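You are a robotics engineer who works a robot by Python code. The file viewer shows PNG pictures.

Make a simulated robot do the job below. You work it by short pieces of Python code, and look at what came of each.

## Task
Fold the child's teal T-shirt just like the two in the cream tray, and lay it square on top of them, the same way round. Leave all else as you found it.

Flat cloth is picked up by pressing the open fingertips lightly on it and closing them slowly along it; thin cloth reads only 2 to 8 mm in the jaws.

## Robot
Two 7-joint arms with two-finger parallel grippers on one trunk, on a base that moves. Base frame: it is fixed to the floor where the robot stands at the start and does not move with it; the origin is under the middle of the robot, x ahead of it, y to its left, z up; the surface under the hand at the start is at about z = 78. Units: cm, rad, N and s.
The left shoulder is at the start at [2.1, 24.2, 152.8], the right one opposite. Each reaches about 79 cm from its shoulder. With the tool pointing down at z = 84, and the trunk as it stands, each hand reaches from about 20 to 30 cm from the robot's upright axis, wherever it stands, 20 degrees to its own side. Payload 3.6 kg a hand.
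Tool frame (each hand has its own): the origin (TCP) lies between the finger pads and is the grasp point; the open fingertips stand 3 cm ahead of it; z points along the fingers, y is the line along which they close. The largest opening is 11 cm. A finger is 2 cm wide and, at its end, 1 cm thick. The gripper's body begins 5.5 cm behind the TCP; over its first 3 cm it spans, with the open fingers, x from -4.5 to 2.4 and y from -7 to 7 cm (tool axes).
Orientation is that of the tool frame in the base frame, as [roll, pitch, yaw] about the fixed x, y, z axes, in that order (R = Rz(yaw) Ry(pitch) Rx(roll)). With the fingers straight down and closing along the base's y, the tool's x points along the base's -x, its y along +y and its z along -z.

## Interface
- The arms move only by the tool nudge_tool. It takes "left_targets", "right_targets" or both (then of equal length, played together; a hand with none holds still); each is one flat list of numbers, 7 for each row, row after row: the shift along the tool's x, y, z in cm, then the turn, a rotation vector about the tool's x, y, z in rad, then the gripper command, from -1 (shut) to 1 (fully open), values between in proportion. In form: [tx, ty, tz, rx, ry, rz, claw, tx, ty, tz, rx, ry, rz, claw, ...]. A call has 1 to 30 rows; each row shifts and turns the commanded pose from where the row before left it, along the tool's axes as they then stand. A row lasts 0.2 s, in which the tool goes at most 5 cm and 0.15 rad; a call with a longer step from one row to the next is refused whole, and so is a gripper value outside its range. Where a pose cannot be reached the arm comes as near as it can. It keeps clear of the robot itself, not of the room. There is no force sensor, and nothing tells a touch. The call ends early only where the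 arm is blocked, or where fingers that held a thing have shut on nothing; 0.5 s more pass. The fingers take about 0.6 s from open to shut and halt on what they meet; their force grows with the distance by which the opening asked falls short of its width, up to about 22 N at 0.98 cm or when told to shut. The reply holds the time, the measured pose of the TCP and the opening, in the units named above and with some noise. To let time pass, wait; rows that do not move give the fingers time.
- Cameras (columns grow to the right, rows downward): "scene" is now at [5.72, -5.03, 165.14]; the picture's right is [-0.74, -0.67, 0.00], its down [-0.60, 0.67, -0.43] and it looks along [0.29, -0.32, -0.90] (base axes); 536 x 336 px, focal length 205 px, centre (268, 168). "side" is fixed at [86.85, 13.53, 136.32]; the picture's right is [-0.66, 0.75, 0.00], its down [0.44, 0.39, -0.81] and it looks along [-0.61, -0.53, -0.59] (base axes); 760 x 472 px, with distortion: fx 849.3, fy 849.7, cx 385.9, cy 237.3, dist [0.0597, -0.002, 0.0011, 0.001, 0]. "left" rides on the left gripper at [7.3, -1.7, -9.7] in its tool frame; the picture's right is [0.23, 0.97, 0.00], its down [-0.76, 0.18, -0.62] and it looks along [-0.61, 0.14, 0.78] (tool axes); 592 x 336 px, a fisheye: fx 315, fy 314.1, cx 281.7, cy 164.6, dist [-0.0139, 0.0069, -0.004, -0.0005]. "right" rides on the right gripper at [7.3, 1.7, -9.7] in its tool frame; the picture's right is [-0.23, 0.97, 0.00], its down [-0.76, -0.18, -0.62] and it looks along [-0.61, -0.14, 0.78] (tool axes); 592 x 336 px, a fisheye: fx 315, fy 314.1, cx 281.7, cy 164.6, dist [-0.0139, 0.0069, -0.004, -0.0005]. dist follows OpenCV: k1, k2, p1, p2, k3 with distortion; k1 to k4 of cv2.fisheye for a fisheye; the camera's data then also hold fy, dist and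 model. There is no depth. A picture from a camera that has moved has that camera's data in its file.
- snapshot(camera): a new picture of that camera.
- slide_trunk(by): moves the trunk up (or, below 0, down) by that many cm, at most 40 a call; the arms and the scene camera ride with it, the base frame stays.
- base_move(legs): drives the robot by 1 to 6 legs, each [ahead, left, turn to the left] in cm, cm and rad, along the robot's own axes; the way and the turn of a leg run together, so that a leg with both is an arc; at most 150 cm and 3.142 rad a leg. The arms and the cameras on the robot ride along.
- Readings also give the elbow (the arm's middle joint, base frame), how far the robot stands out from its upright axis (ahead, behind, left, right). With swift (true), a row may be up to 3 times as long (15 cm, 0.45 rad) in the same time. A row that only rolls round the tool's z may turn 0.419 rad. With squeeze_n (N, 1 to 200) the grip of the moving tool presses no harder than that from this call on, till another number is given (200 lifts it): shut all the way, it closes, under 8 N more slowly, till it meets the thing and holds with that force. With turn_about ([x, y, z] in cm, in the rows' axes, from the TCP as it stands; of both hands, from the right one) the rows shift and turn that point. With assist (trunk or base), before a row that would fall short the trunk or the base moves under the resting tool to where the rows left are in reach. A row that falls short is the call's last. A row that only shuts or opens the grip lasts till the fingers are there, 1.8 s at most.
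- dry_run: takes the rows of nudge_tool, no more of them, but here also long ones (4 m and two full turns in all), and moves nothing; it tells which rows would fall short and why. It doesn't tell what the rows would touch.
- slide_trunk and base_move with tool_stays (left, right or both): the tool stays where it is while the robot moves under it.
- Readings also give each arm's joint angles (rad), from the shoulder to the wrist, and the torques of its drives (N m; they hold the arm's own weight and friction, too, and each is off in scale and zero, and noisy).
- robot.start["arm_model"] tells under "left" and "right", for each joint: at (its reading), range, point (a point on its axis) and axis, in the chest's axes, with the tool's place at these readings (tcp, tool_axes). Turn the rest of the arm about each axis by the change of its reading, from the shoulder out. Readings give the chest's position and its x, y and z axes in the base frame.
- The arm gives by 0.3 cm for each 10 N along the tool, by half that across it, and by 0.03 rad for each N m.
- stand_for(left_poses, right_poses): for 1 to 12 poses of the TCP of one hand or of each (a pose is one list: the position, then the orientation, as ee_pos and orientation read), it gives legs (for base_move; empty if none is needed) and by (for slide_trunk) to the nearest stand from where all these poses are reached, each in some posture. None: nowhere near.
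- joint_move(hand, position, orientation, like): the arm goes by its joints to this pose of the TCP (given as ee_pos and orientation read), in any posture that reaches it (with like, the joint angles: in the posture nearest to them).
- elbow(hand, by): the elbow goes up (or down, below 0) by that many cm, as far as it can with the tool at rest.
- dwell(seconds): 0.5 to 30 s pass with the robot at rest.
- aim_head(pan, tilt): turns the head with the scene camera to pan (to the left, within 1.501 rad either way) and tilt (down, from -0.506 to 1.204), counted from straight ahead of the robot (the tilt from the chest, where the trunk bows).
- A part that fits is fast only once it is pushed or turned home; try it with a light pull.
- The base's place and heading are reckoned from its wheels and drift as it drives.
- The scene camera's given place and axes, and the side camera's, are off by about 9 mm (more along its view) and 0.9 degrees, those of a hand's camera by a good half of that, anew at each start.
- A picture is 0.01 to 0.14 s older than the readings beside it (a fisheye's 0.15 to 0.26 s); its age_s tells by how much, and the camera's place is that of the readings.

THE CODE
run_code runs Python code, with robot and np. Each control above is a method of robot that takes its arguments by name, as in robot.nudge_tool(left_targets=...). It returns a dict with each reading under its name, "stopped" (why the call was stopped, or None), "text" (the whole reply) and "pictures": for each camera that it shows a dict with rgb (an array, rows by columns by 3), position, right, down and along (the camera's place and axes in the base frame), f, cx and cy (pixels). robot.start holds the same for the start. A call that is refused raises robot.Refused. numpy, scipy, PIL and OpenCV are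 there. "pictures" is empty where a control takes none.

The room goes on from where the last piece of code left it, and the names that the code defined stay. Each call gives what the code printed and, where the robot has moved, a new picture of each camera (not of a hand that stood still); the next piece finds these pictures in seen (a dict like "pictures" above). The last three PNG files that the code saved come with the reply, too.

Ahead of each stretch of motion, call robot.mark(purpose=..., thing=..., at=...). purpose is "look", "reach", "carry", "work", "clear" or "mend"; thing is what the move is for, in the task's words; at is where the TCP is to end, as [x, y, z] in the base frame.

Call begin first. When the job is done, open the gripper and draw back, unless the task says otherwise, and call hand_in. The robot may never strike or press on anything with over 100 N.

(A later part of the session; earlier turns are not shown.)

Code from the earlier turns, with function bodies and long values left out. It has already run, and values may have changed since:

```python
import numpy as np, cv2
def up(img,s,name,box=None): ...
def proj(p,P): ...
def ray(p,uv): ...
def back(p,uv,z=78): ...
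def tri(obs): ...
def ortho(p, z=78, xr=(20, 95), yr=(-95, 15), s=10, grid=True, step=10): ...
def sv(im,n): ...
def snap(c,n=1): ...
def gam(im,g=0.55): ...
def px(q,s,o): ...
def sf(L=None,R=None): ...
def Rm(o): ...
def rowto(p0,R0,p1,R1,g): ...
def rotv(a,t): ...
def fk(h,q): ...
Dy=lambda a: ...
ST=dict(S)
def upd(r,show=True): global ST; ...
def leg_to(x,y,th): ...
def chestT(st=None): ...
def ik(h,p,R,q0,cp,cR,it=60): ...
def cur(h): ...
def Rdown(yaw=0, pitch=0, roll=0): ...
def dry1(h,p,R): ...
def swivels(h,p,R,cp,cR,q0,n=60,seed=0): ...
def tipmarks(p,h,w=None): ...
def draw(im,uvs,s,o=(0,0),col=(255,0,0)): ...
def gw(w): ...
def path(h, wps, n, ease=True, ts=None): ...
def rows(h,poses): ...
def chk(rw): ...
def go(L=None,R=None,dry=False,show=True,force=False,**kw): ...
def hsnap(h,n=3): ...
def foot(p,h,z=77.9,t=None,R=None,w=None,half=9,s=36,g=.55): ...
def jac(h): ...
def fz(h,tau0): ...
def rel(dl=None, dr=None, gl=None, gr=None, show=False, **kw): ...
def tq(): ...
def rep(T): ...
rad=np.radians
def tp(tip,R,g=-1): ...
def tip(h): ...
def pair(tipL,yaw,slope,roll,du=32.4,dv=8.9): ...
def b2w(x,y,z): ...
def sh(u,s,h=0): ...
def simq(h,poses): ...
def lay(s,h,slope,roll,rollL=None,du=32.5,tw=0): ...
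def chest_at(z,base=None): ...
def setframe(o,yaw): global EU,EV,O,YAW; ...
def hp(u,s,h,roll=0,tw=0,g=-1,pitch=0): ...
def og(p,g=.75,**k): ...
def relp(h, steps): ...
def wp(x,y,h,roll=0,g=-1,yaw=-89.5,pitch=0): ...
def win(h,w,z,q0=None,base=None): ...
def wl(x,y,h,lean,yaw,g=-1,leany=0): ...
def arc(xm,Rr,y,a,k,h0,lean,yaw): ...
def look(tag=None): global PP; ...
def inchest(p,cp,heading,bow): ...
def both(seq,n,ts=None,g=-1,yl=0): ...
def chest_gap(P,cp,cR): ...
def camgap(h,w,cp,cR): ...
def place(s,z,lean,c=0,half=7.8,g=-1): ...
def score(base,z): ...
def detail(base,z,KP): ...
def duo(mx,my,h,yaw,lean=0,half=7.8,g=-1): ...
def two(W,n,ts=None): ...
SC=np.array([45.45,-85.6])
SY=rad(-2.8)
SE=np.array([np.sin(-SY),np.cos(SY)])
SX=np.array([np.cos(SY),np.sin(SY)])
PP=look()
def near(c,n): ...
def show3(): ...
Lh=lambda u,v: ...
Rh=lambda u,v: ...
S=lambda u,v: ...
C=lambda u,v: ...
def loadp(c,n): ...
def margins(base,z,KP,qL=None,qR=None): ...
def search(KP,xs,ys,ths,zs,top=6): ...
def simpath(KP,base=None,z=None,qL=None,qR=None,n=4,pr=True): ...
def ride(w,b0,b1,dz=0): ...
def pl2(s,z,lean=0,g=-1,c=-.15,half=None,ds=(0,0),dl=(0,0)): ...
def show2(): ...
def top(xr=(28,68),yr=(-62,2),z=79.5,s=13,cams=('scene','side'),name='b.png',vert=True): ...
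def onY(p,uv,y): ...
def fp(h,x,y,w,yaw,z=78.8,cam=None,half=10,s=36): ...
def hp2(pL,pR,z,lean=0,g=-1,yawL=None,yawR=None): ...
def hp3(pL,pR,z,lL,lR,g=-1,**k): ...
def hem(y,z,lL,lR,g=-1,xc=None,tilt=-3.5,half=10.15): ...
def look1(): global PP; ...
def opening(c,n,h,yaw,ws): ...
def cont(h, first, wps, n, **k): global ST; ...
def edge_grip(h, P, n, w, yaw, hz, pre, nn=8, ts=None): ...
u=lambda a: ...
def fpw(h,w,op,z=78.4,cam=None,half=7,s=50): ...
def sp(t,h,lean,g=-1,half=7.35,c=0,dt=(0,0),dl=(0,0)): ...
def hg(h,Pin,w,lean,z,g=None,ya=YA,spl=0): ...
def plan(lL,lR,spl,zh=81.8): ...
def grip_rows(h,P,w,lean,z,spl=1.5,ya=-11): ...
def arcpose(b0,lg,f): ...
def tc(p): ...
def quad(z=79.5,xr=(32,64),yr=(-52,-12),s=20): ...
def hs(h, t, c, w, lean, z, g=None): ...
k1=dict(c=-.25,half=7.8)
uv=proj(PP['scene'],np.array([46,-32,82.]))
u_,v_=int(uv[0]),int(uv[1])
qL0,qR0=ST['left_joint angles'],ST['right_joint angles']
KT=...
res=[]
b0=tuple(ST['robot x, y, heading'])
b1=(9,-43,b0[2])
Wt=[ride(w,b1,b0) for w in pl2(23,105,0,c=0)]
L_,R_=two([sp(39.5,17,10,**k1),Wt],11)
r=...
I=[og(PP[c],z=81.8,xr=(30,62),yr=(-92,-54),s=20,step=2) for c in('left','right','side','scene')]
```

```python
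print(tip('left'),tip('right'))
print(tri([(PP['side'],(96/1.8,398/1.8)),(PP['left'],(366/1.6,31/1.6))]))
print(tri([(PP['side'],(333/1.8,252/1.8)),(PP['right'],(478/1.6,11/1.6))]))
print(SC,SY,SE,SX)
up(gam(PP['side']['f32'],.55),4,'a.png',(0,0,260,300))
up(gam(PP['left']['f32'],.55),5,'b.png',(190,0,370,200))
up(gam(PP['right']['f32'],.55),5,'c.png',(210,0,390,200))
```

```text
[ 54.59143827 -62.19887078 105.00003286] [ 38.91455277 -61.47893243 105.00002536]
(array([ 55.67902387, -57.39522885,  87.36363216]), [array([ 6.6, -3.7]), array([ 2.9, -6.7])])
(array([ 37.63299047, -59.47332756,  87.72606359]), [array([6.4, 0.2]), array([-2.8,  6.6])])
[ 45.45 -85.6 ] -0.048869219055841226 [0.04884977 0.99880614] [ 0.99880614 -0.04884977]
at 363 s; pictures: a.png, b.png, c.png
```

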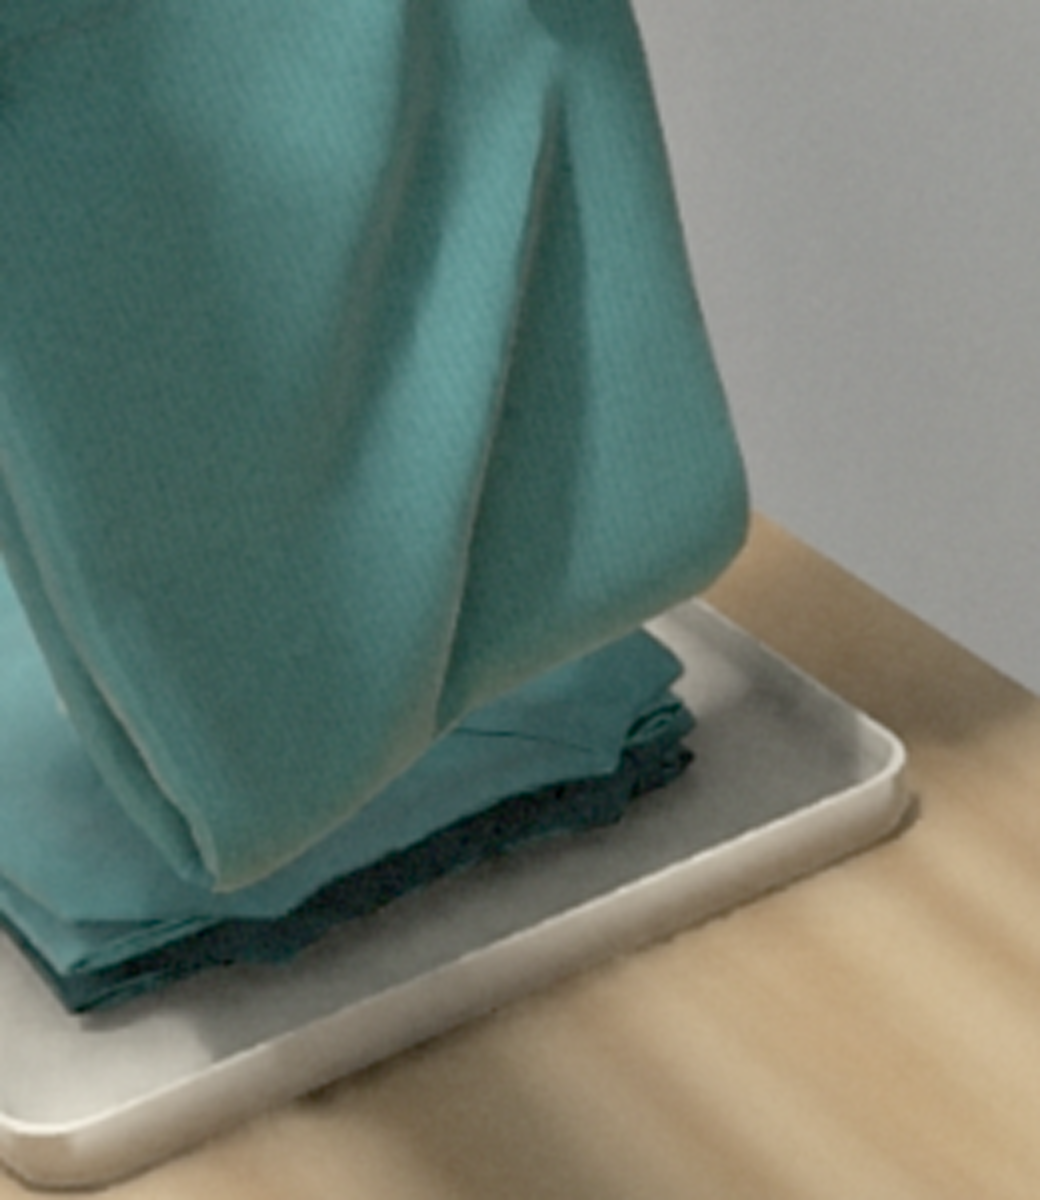

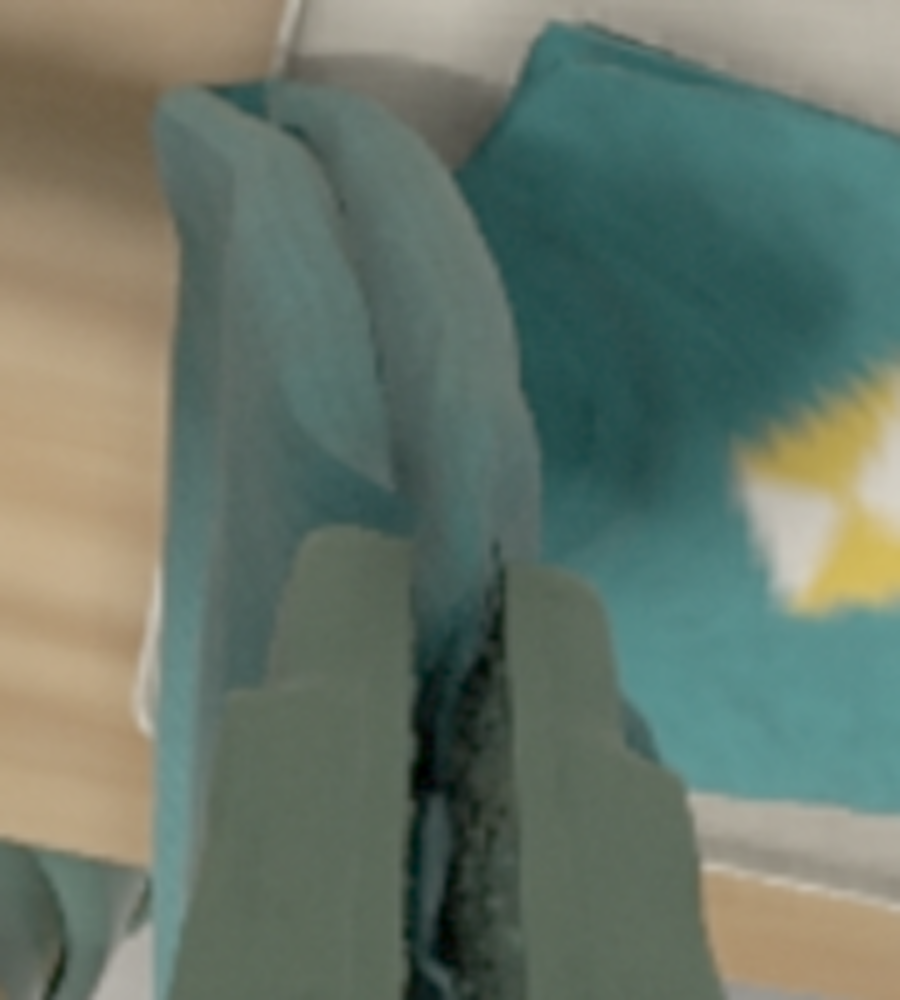

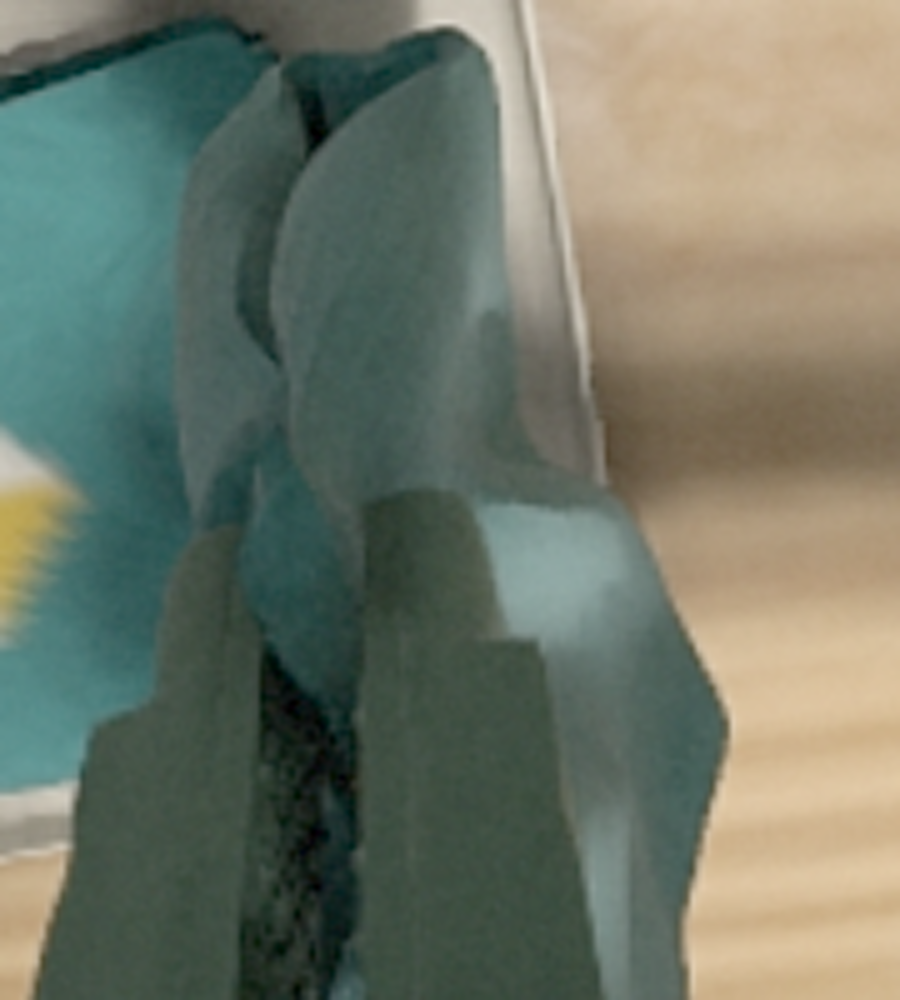

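```python
SC=np.array([45.65,-85.4]);SY=rad(-2.6);SE=np.array([-np.sin(SY),np.cos(SY)]);SX=np.array([np.cos(SY),np.sin(SY)])
now=[cur('left')+(-1,),cur('right')+(-1,)]
for bb in(None,(9,-47,-.696)):
  for s_,ln in[(-1,-12),(-3,-12),(-4,-18)]:
    print(bb,s_,ln);simpath([now,pl2(s_,101,ln,c=0)],base=bb,n=10)
L_,R_=two([pl2(10,104,-5,c=0),pl2(-2.5,102.5,-14,c=0)],14);go(L_,R_,dry=True)
```

```text
None -1 -12
[ 39. -61. 108.]  | l e0.0 q[ 2.15  0.53 -2.03  1.75  2.39 -1.56 -0.95] el[ 58. -34. 134.] cam36.0 | r e0.0 q[ 1.71  0.09 -1.43  1.83  2.34 -2.1   1.83] el[ 22. -85. 123.] cam9.0
[ 38. -85. 104.]  | l e0.0 q[ 1.78 -0.21 -1.86  0.52  2.37 -1.53 -1.34] el[ 46. -54. 124.] cam46.7 | r e0.0 q[ 1.55  0.51 -1.38  1.75  2.13 -2.3   1.37] el[ 12. -93. 119.] cam25.0
None -3 -12
[ 39. -61. 108.]  | l e0.0 q[ 2.15  0.53 -2.03  1.75  2.39 -1.56 -0.95] el[ 58. -34. 134.] cam36.0 | r e0.0 q[ 1.71  0.09 -1.43  1.83  2.34 -2.1   1.83] el[ 22. -85. 123.] cam9.0
[ 38. -87. 104.]  | l e0.9 q[ 1.73 -0.38 -1.84  0.19  2.39 -1.59 -1.46] el[ 42. -57. 122.] cam47.8 | r e0.0 q[ 1.53  0.54 -1.35  1.71  2.11 -2.3   1.3 ] el[ 11. -93. 118.] cam26.6
None -4 -18
[ 39. -61. 108.]  | l e0.0 q[ 2.15  0.53 -2.03  1.75  2.39 -1.56 -0.95] el[ 58. -34. 134.] cam36.0 | r e0.0 q[ 1.71  0.09 -1.43  1.83  2.34 -2.1   1.83] el[ 22. -85. 123.] cam9.0
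[ 38. -88. 104.]  | l e0.0 q[ 1.73 -0.31 -1.79  0.31  2.32 -1.46 -1.47] el[ 44. -56. 122.] cam47.8 | r e0.0 q[ 1.56  0.53 -1.4   1.74  2.06 -2.33  1.35] el[ 11. -93. 119.] cam26.5
(9, -47, -0.696) -1 -12
[ 39. -61. 108.]  | l e0.0 q[ 2.2   0.66 -2.06  1.92  2.36 -1.55 -0.92] el[ 58. -34. 134.] cam34.2 | r e0.0 q[ 1.73 -0.03 -1.45  1.81  2.34 -2.07  1.9 ] el[ 25. -87. 124.] cam6.1
[ 38. -85. 104.]  | l e0.0 q[ 1.86  0.04 -1.89  1.02  2.28 -1.41 -1.17] el[ 52. -54. 127.] cam43.8 | r e0.0 q[ 1.6   0.46 -1.45  1.83  2.17 -2.27  1.51] el[ 14. -97. 120.] cam21.1
(9, -47, -0.696) -3 -12
[ 39. -61. 108.]  | l e0.0 q[ 2.2   0.66 -2.06  1.92  2.36 -1.55 -0.92] el[ 58. -34. 134.] cam34.2 | r e0.0 q[ 1.73 -0.03 -1.45  1.81  2.34 -2.07  1.9 ] el[ 25. -87. 124.] cam6.1
[ 38. -87. 104.]  | l e0.0 q[ 1.83 -0.05 -1.88  0.86  2.31 -1.45 -1.22] el[ 50. -56. 126.] cam44.9 | r e0.0 q[ 1.58  0.49 -1.42  1.8   2.15 -2.28  1.45] el[ 13. -97. 119.] cam22.7
(9, -47, -0.696) -4 -18
[ 39. -61. 108.]  | l e0.0 q[ 2.2   0.66 -2.06  1.92  2.36 -1.55 -0.92] el[ 58. -34. 134.] cam34.2 | r e0.0 q[ 1.73 -0.03 -1.45  1.81  2.34 -2.07  1.9 ] el[ 25. -87. 124.] cam6.1
[ 38. -88. 104.]  | l e0.0 q[ 1.82  0.01 -1.85  0.96  2.21 -1.31 -1.22] el[ 52. -54. 125.] cam44.8 | r e0.0 q[ 1.62  0.47 -1.49  1.82  2.12 -2.31  1.5 ] el[ 13. -97. 120.] cam22.5
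DRY {'left_targets': (np.float64(2.23), np.float64(0.028)), 'right_targets': (np.float64(2.23), np.float64(0.028))} every row is in reach
at 363 s; pictures: scene, side
```

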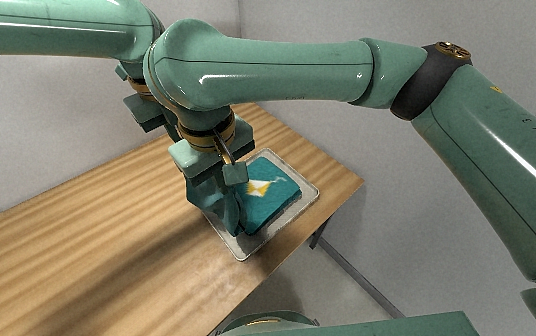

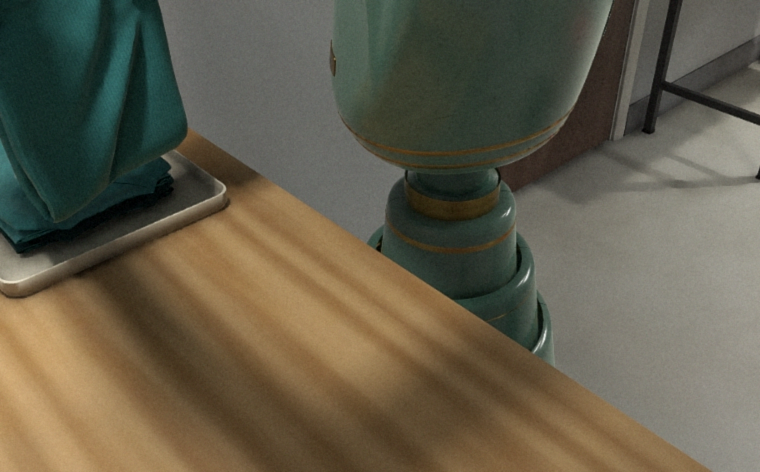

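```python
robot.mark(purpose='carry',thing="teal T-shirt (folded)",at=[37.8,-86.5,105])
L_,R_=two([pl2(10,104,-6,c=0),pl2(-2.2,102,-15,c=0)],13)
r=go(L_,R_)
look();show3()
```

```text
t 366.2 stopped None
  left [53.45, -87.22, 104.87] [2.881, 0.0, -0.042] w 0.67 q [1.766, -0.227, -1.806, 0.475, 2.332, -1.511, -1.37] elb [45.5, -54.52, 123.92]
  right [37.77, -86.52, 104.84] [-2.881, 0.0, 3.096] w 0.62 q [1.576, 0.51, -1.393, 1.731, 2.126, -2.328, 1.368] elb [11.61, -93.01, 119.48]
  base [8.79, -42.41, -0.696] chest [12.01, -45.19, 122.42] [0.7603, -0.639, -0.1165] out [68.0, 32.0, 31.0, 44.0] trunk [-33.8, 42.5]
at 368 s; pictures: scene, right, left, side, c.png, a.png, b.png
```

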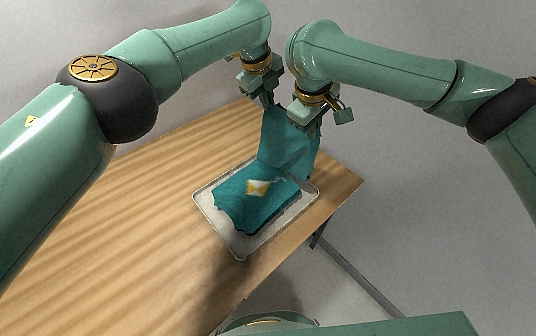

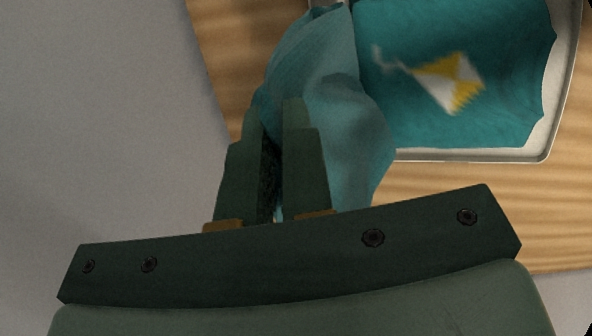

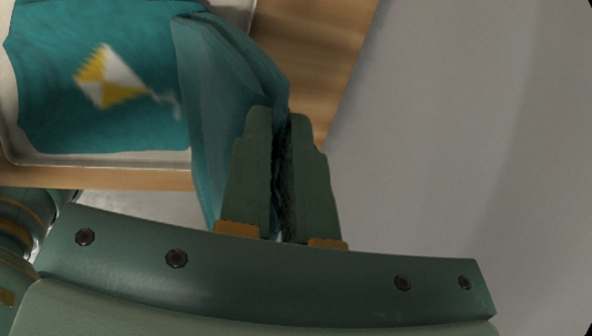

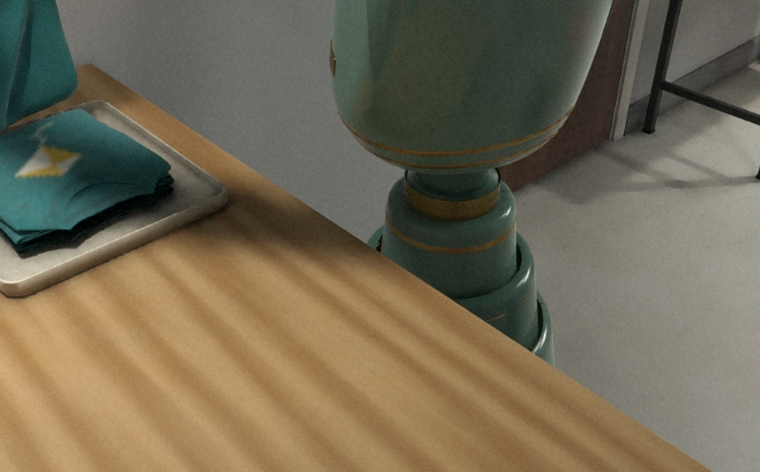

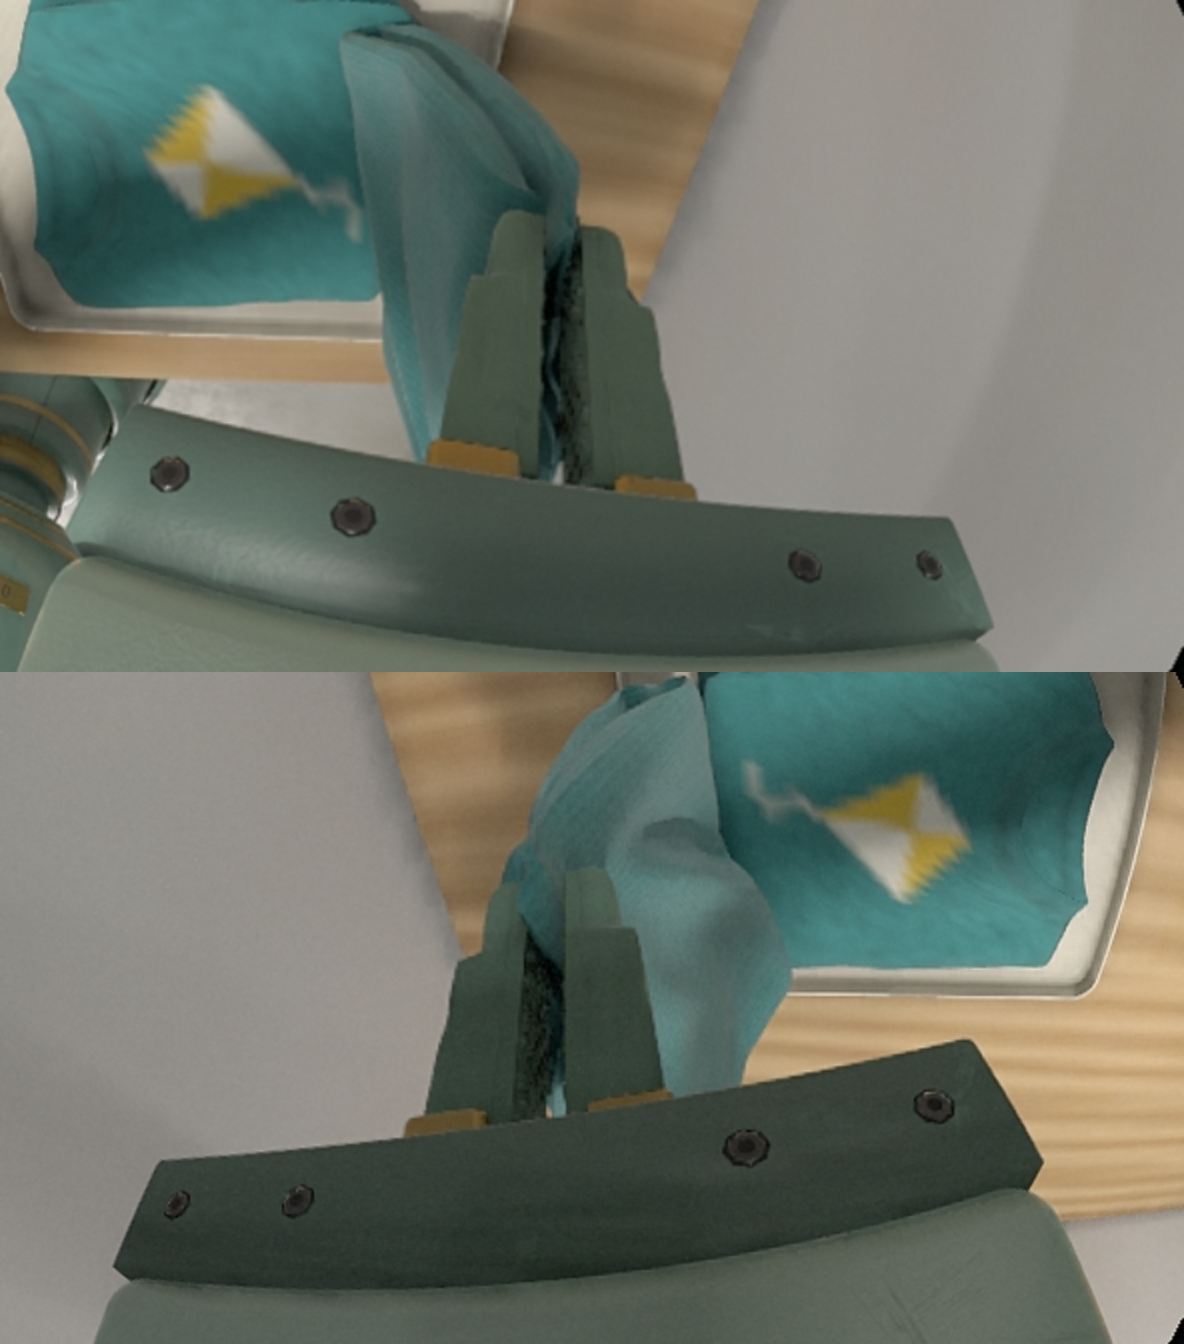

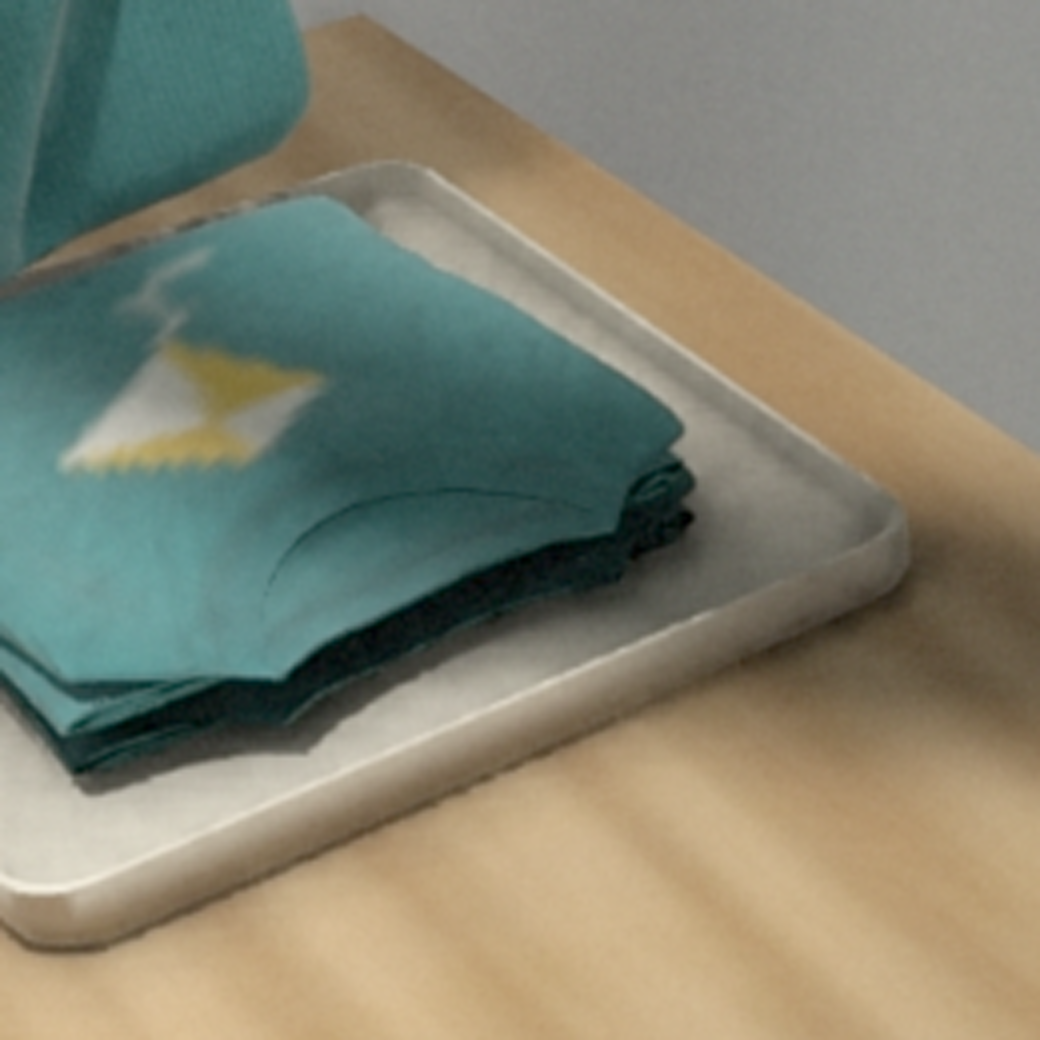

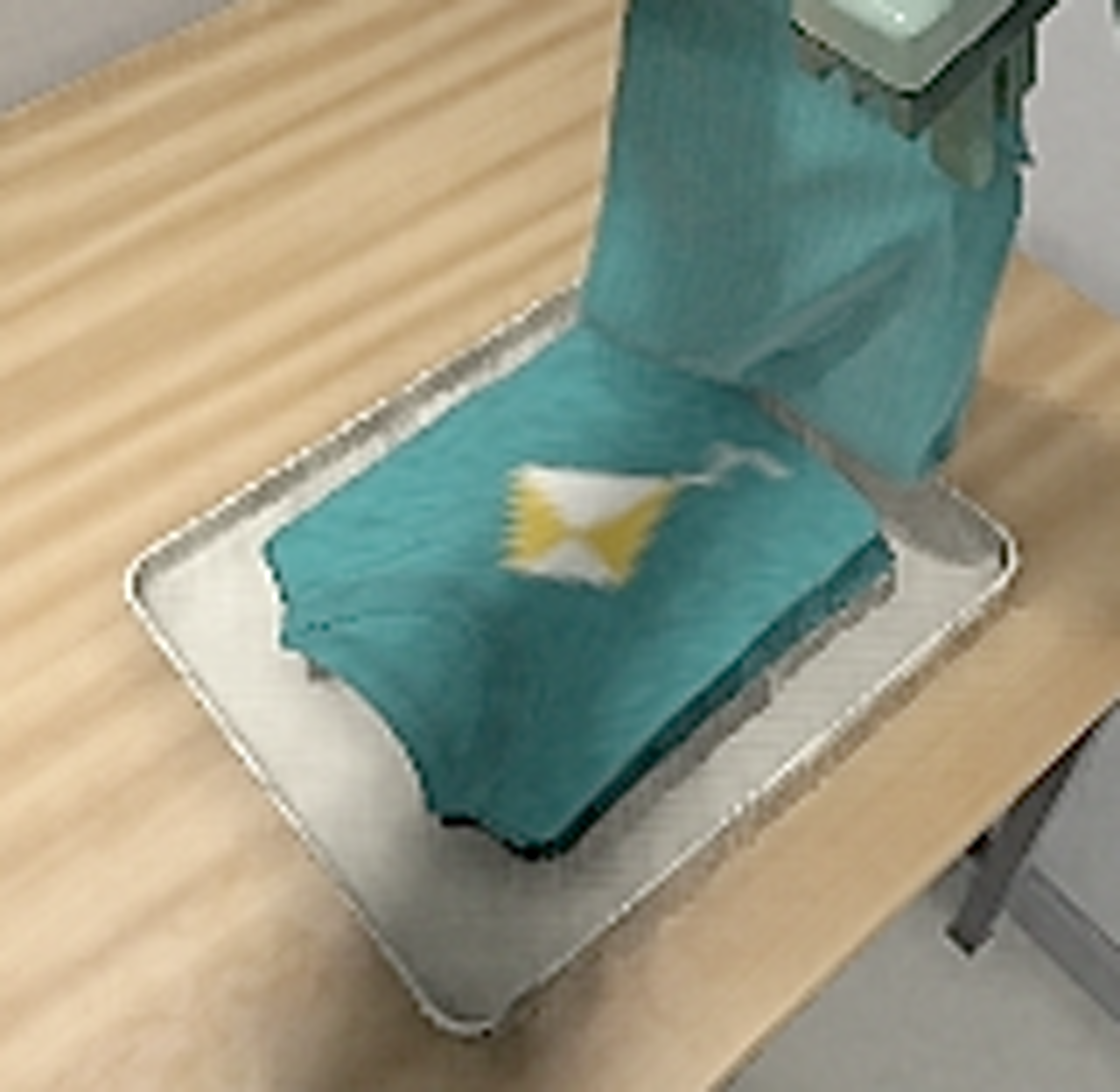

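```python
uv=proj(PP['scene'],np.array([46,-74,82.]));u0,v0=int(uv[0])-80,min(int(uv[1]),336-78)-78
S_=lambda a,b:(u0+a/7-.43,v0+b/7-.43)
def sc(p): d=np.array(p[:2])-SC;return (round(float(d@SE),2),round(float(d@SX),2),round(float(p[2]),2))
for nm,o in dict(far=[(PP['scene'],S_(582,318)),(PP['left'],(344/2,40/2))],near=[(PP['scene'],S_(918,478)),(PP['right'],(688/2,(679-672)/2))],
  kiteTop=[(PP['scene'],S_(505,560)),(PP['left'],(146/2,155/2)),(PP['right'],(970/2,(843-672)/2))],
  kiteLR=[(PP['left'],(146/2,155/2)),(PP['right'],(970/2,(843-672)/2))],
  kiteC=[(PP['left'],(207/2,165/2)),(PP['right'],(915/2,(832-672)/2))],
  neckF=[(PP['left'],(7/2,90/2)),(PP['right'],(1087/2,(904-672)/2))],neckN=[(PP['left'],(35/2,246/2)),(PP['right'],(1113/2,(744-672)/2))],
  kink=[(PP['scene'],S_(745,388)),(PP['side'],(22/4,60+265/4))]).items():
    X,e=tri(o);print(nm,sc(X),e)
for z in(84,85): print(sc(back(PP['left'],(172,20),z)),sc(back(PP['left'],(200,13),z)),sc(back(PP['right'],(344,3.5),z)),sc(back(PP['right'],(312,9),z)))
print(sc(tip('left')),sc(tip('right')))
```

```text
far (3.37, 7.83, 84.74) [array([-0.1,  0. ]), array([0.1, 0.1])]
near (0.02, -9.91, 86.66) [array([0., 0.]), array([0., 0.])]
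kiteTop (14.09, 0.71, 82.7) [array([0.2, 0.9]), array([-0. ,  0.9]), array([-0.9,  3. ])]
kiteLR (14.3, 0.58, 82.2) [array([-0.3,  0. ]), array([-0.3, -0.1])]
kiteC (10.81, -0.07, 82.19) [array([-1.5,  0.1]), array([-1.5, -0.2])]
neckF (23.37, 4.71, 81.71) [array([-0.4,  0.1]), array([-0.3, -0.1])]
neckN (23.36, -5.61, 81.68) [array([ 0.1, -0. ]), array([0.1, 0. ])]
kink (-0.6, 0.71, 83.12) [array([-0. , -1.2]), array([3.1, 1.7])]
(3.41, 7.64, 84.0) (0.86, 8.54, 84.0) (-0.27, -9.4, 84.0) (-3.39, -9.23, 84.0)
(3.38, 7.9, 85.0) (0.91, 8.77, 85.0) (-0.16, -9.59, 85.0) (-3.18, -9.43, 85.0)
(-2.24, 7.88, 101.97) (-2.25, -7.82, 101.94)
at 368 s; pictures: none, as the robot has not moved
```

```python
robot.mark(purpose='carry',thing="teal T-shirt (folded, onto the stack)",at=[38.3,-76,99.5])
bx,by,bt=ST['robot x, y, heading']
b1=(bx+.2,by-4.2,bt)
KP=[pl2(-3,101.5,-12,c=.3,ds=(-3.2,0)),pl2(-2.8,98.4,-12,c=.3,ds=(-3,0)),pl2(2,98.3,-12,c=.3,ds=(-1.5,0)),pl2(8,97,-18,c=.1),pl2(13,93,-24,c=-.1),pl2(18.2,83.4,-28,c=-.35),pl2(24,86.5,-26,c=-.35)]
now=[ride(cur(h)+(-1,),(bx,by,bt),b1) for h in('left','right')]
simpath([now]+KP,base=b1,n=5)
```

```text
[ 38. -91. 105.]  | l e0.0 q[ 1.77 -0.23 -1.81  0.48  2.33 -1.51 -1.36] el[ 46. -59. 124.] cam46.9 | r e0.0 q[ 1.58  0.52 -1.39  1.74  2.13 -2.33  1.38] el[ 12. -97. 120.] cam25.4
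[ 38. -87. 104.]  | l e0.1 q[ 1.73 -0.37 -1.79  0.19  2.37 -1.63 -1.45] el[ 42. -61. 123.] cam47.1 | r e0.0 q[ 1.58  0.49 -1.41  1.78  2.17 -2.3   1.44] el[ 13. -97. 120.] cam23.1
[ 38. -87. 101.]  | l e0.0 q[ 1.7  -0.29 -1.83  0.36  2.32 -1.53 -1.41] el[ 44. -60. 122.] cam47.3 | r e0.0 q[ 1.5   0.48 -1.4   1.79  2.07 -2.27  1.42] el[ 13. -97. 117.] cam23.3
[ 38. -82. 101.]  | l e0.0 q[ 1.82  0.08 -1.9   1.08  2.22 -1.35 -1.16] el[ 53. -52. 125.] cam43.8 | r e0.0 q[ 1.54  0.4  -1.46  1.84  2.1  -2.26  1.56] el[ 15. -95. 118.] cam19.6
[ 38. -76. 100.]  | l e0.0 q[ 1.88  0.4  -1.96  1.59  1.96 -1.11 -1.03] el[ 58. -44. 126.] cam39.6 | r e0.0 q[ 1.6   0.22 -1.61  1.87  2.11 -2.27  1.81] el[ 20. -92. 119.] cam14.6
[ 38. -71.  96.]  | l e0.0 q[ 1.81  0.6  -2.01  1.83  1.65 -0.91 -0.96] el[ 60. -38. 124.] cam37.6 | r e0.0 q[ 1.57  0.02 -1.75  1.81  2.06 -2.28  1.98] el[ 24. -87. 118.] cam11.1
[ 38. -65.  86.]  | l e0.0 q[ 1.57  0.74 -2.06  1.87  1.21 -0.7  -0.9 ] el[ 60. -33. 118.] cam37.1 | r e0.0 q[ 1.33 -0.18 -1.89  1.57  1.83 -2.24  2.01] el[ 25. -81. 111.] cam9.7
[ 39. -60.  89.]  | l e0.0 q[ 1.67  0.93 -2.11  2.06  1.27 -0.78 -0.94] el[ 60. -27. 120.] cam34.9 | r e0.0 q[ 1.39 -0.32 -1.87  1.54  1.98 -2.27  2.11] el[ 27. -77. 113.] cam6.2
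at 368 s; pictures: none, as the robot has not moved
```

```python
r=robot.base_move(legs=[leg_to(*b1)]);upd(r,True);print(sc(tip('left')),sc(tip('right')))
L_,R_=two([pl2(-3,100.6,-15,c=.3,ds=(-3,0)),pl2(-2.6,98.4,-15,c=.3,ds=(-3,0)),pl2(2,98.2,-13,c=.3,ds=(-1.5,0)),pl2(8,97,-18,c=.1)],15,ts=[3,5.5,10,15])
r=go(L_,R_)
look();show3()
```

```text
t 368.9 stopped None
  left [53.53, -91.42, 104.83] [2.881, -0.001, -0.042] w 0.67 q [1.768, -0.222, -1.808, 0.485, 2.33, -1.508, -1.365] elb [45.69, -58.59, 123.89]
  right [37.85, -90.7, 104.8] [-2.883, 0.0, 3.096] w 0.62 q [1.576, 0.51, -1.393, 1.733, 2.126, -2.328, 1.37] elb [11.6, -97.09, 119.5]
  base [8.69, -46.57, -0.7] chest [12.09, -49.4, 122.4] [0.7601, -0.6391, -0.1171] out [68.0, 31.0, 30.0, 44.0] trunk [-33.7, 42.6]
(-6.43, 8.15, 101.93) (-6.42, -7.55, 101.9)
t 372.7 stopped None
  left [53.97, -76.8, 99.94] [2.831, 0.002, -0.042] w 0.67 q [1.869, 0.405, -1.958, 1.576, 1.976, -1.121, -1.037] elb [58.0, -43.5, 126.39]
  right [38.29, -76.08, 99.9] [-2.831, -0.002, 3.093] w 0.62 q [1.602, 0.213, -1.614, 1.854, 2.112, -2.251, 1.787] elb [19.3, -91.91, 119.3]
  base [8.69, -46.57, -0.7] chest [12.09, -49.36, 122.3] [0.7601, -0.6391, -0.1173] out [59.0, 31.0, 41.0, 33.0] trunk [-33.7, 42.6]
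at 374 s; pictures: scene, right, left, side, c.png, a.png, b.png
```

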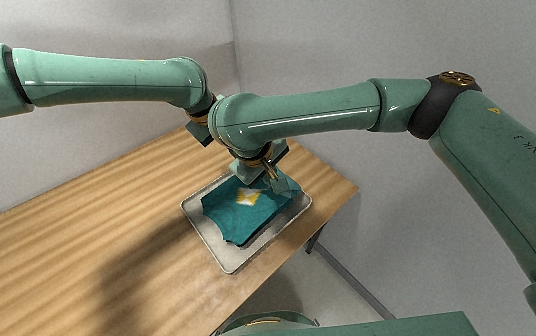

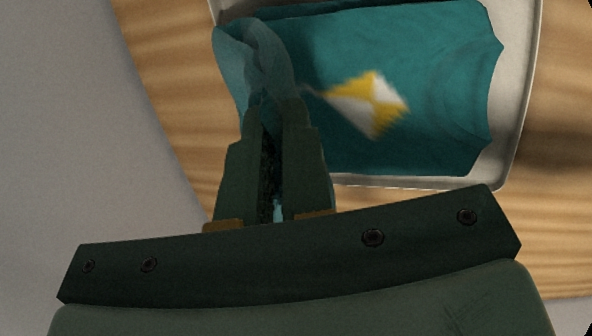

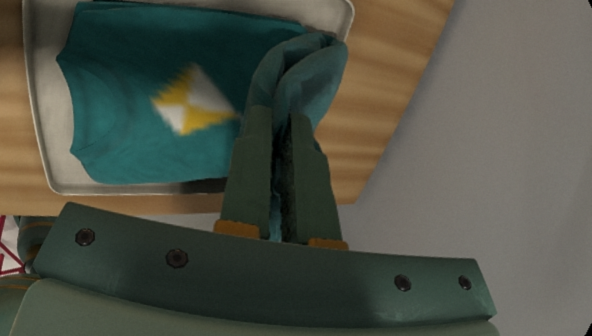

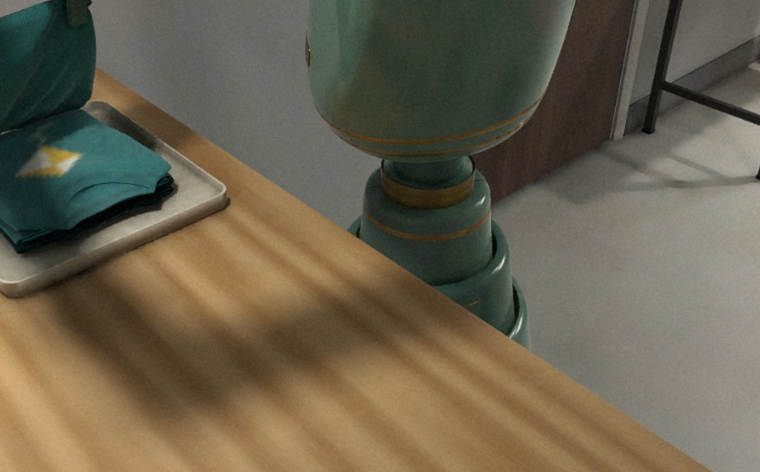

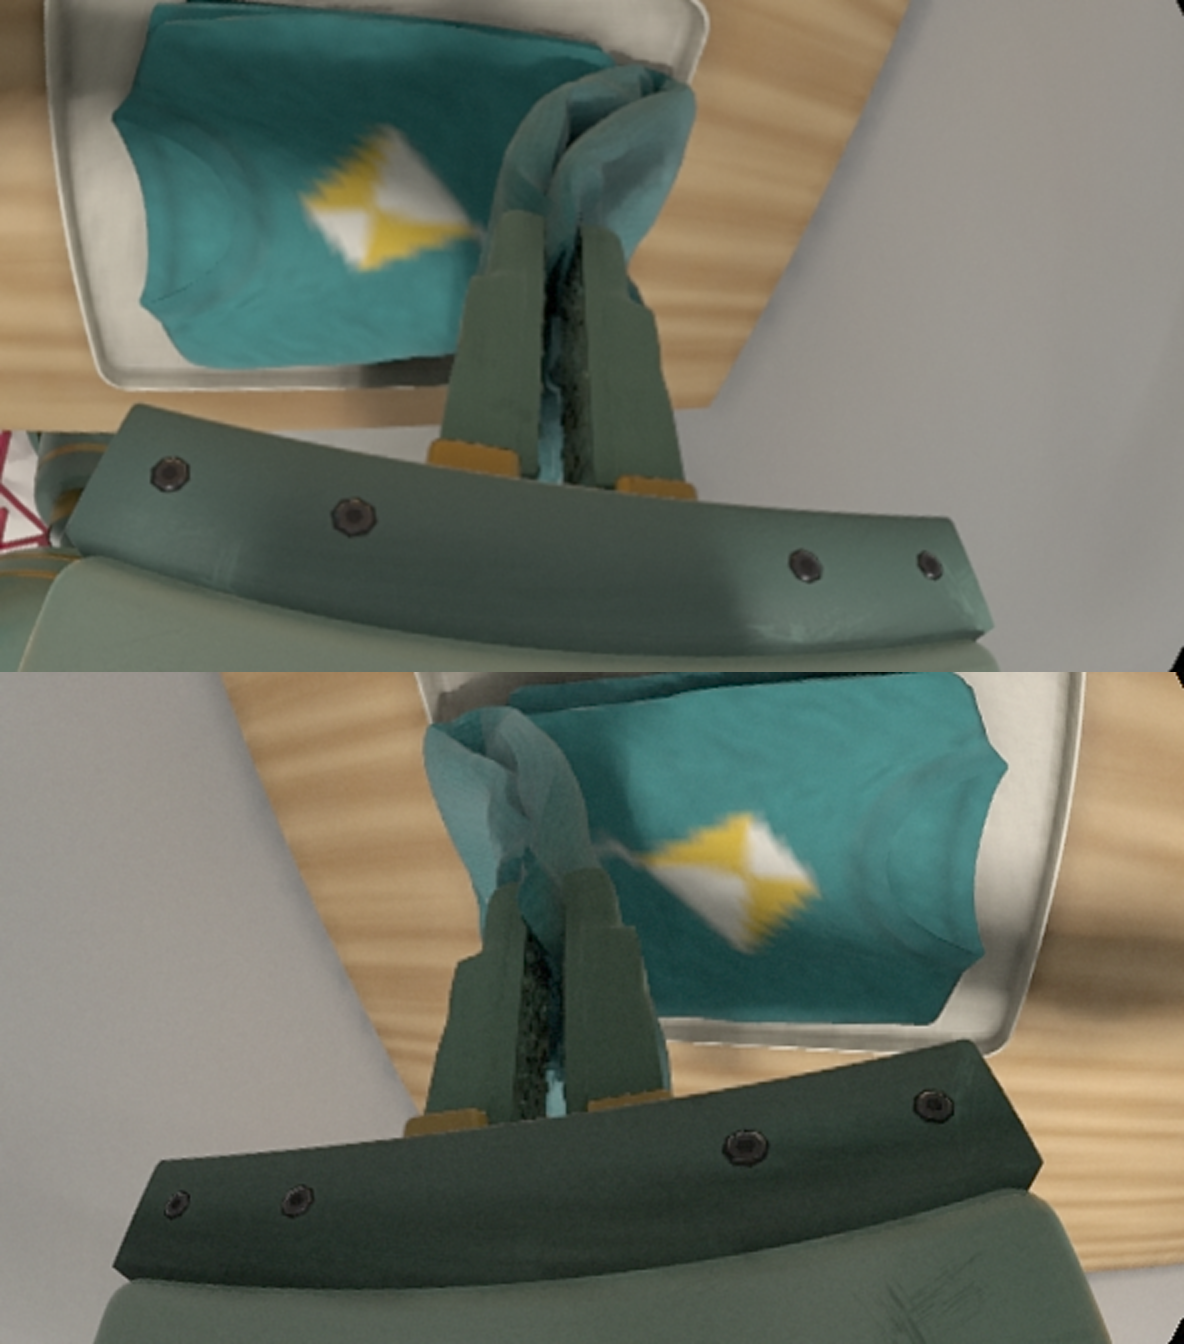

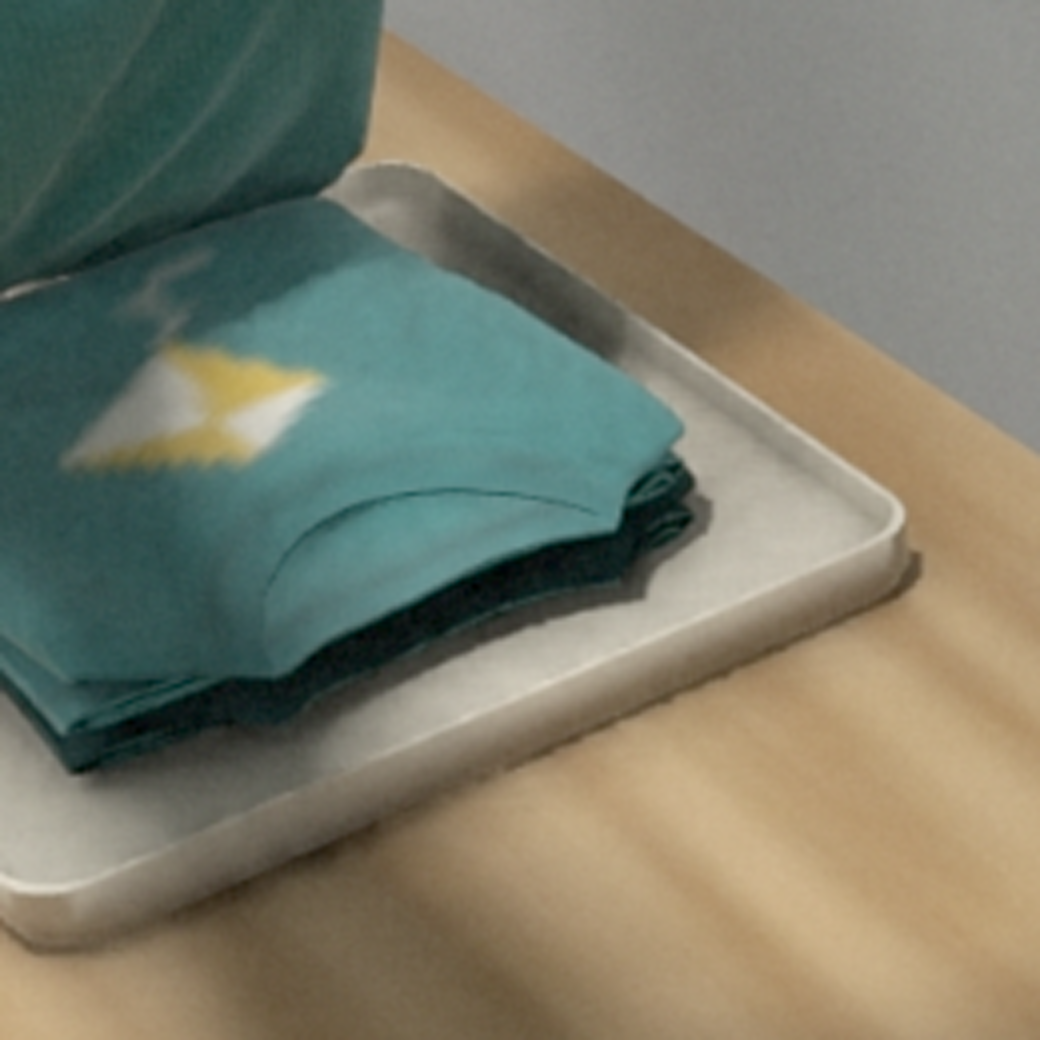

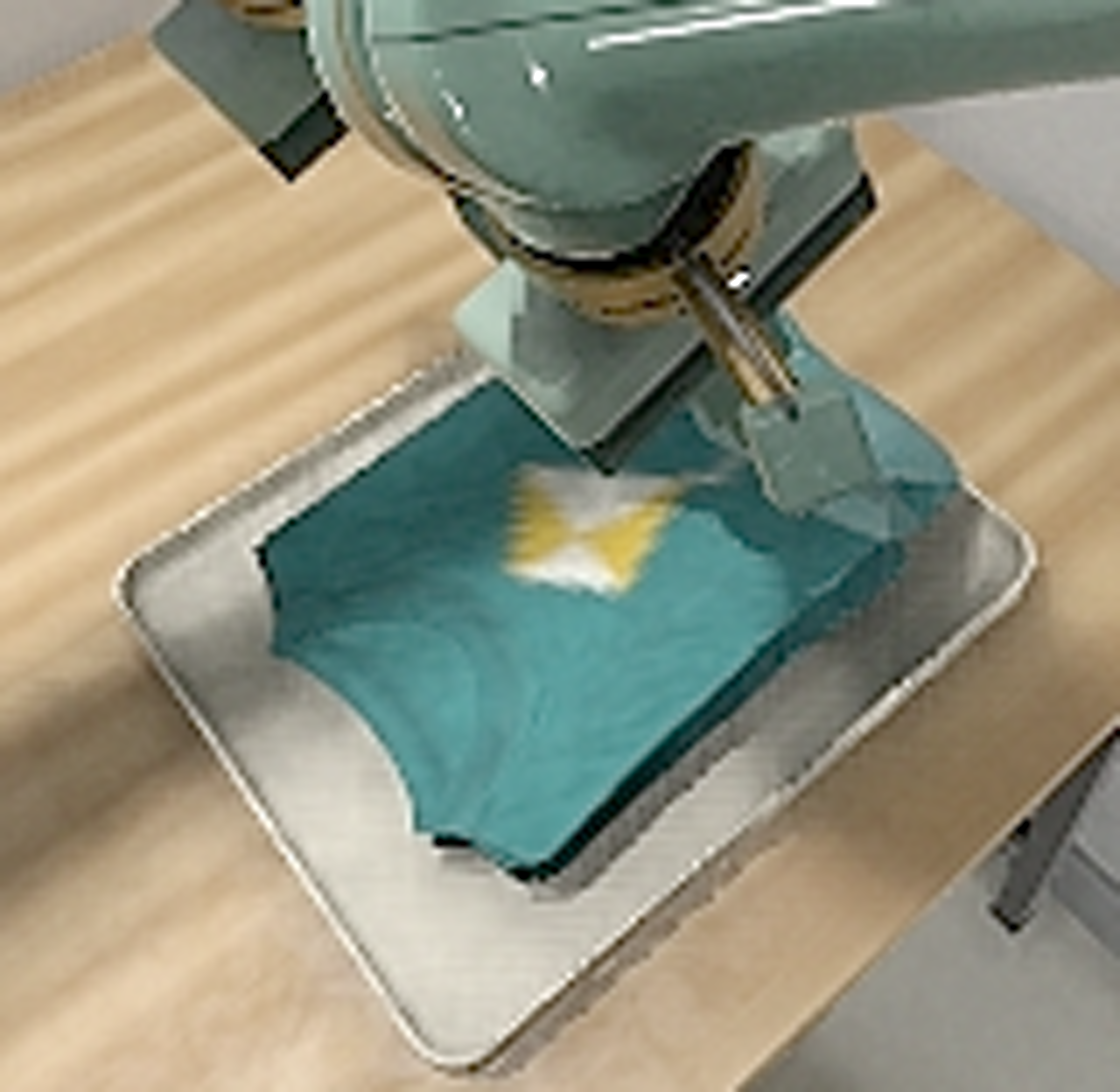

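```python
nF,_=tri([(PP['left'],(113/2,119/2)),(PP['right'],(984/2,(953-672)/2))]);nN,_=tri([(PP['left'],(140/2,303/2)),(PP['right'],(1008/2,(767-672)/2))])
kC,_=tri([(PP['left'],(372/2,209/2)),(PP['right'],(750/2,(878-672)/2))])
print(sc(nF),sc(nN),sc(kC))
REF=dict(PP)
I=[og(PP[c],z=81.8,xr=(30,62),yr=(-92,-54),s=20,step=2) for c in('left','right')];REFI=np.hstack(I)
dS=(sc(nF)[0]+sc(nN)[0])/2-23.37;dC=(sc(nF)[1]+sc(nN)[1])/2+.45;print(dS,dC)
SC=SC+dS*SE+dC*SX
robot.mark(purpose='carry',thing="teal T-shirt (folded, onto the stack)",at=[38.3,-66.5,87])
L_,R_=two([pl2(13,93,-23,c=0),pl2(16.3,88,-26,c=-.15),pl2(17.6,84.6,-27,c=-.25)],10)
r=go(L_,R_)
look();show3()
I=[og(PP[c],z=83,xr=(30,62),yr=(-92,-54),s=20,step=2) for c in('left','right')];sv(np.vstack([REFI,np.hstack(I)]),'d.png')
```

```text
(23.75, 4.74, 81.06) (23.66, -5.64, 81.31) (11.0, 0.13, 81.58)
0.3349999999999973 2.7755575615628914e-16
t 376.3 stopped None
  left [54.2, -66.44, 87.24] [2.668, 0.0, -0.052] w 0.67 q [1.595, 0.738, -2.056, 1.866, 1.292, -0.731, -0.949] elb [60.19, -33.29, 118.61]
  right [38.42, -65.78, 87.21] [-2.667, 0.005, 3.098] w 0.62 q [1.363, -0.164, -1.88, 1.597, 1.852, -2.229, 1.993] elb [24.8, -81.3, 111.69]
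  base [8.69, -46.57, -0.7] chest [12.1, -49.3, 122.41] [0.7602, -0.6392, -0.1163] out [52.0, 31.0, 51.0, 30.0] trunk [-33.7, 42.6]
at 377 s; pictures: scene, right, left, side, a.png, b.png, d.png
```

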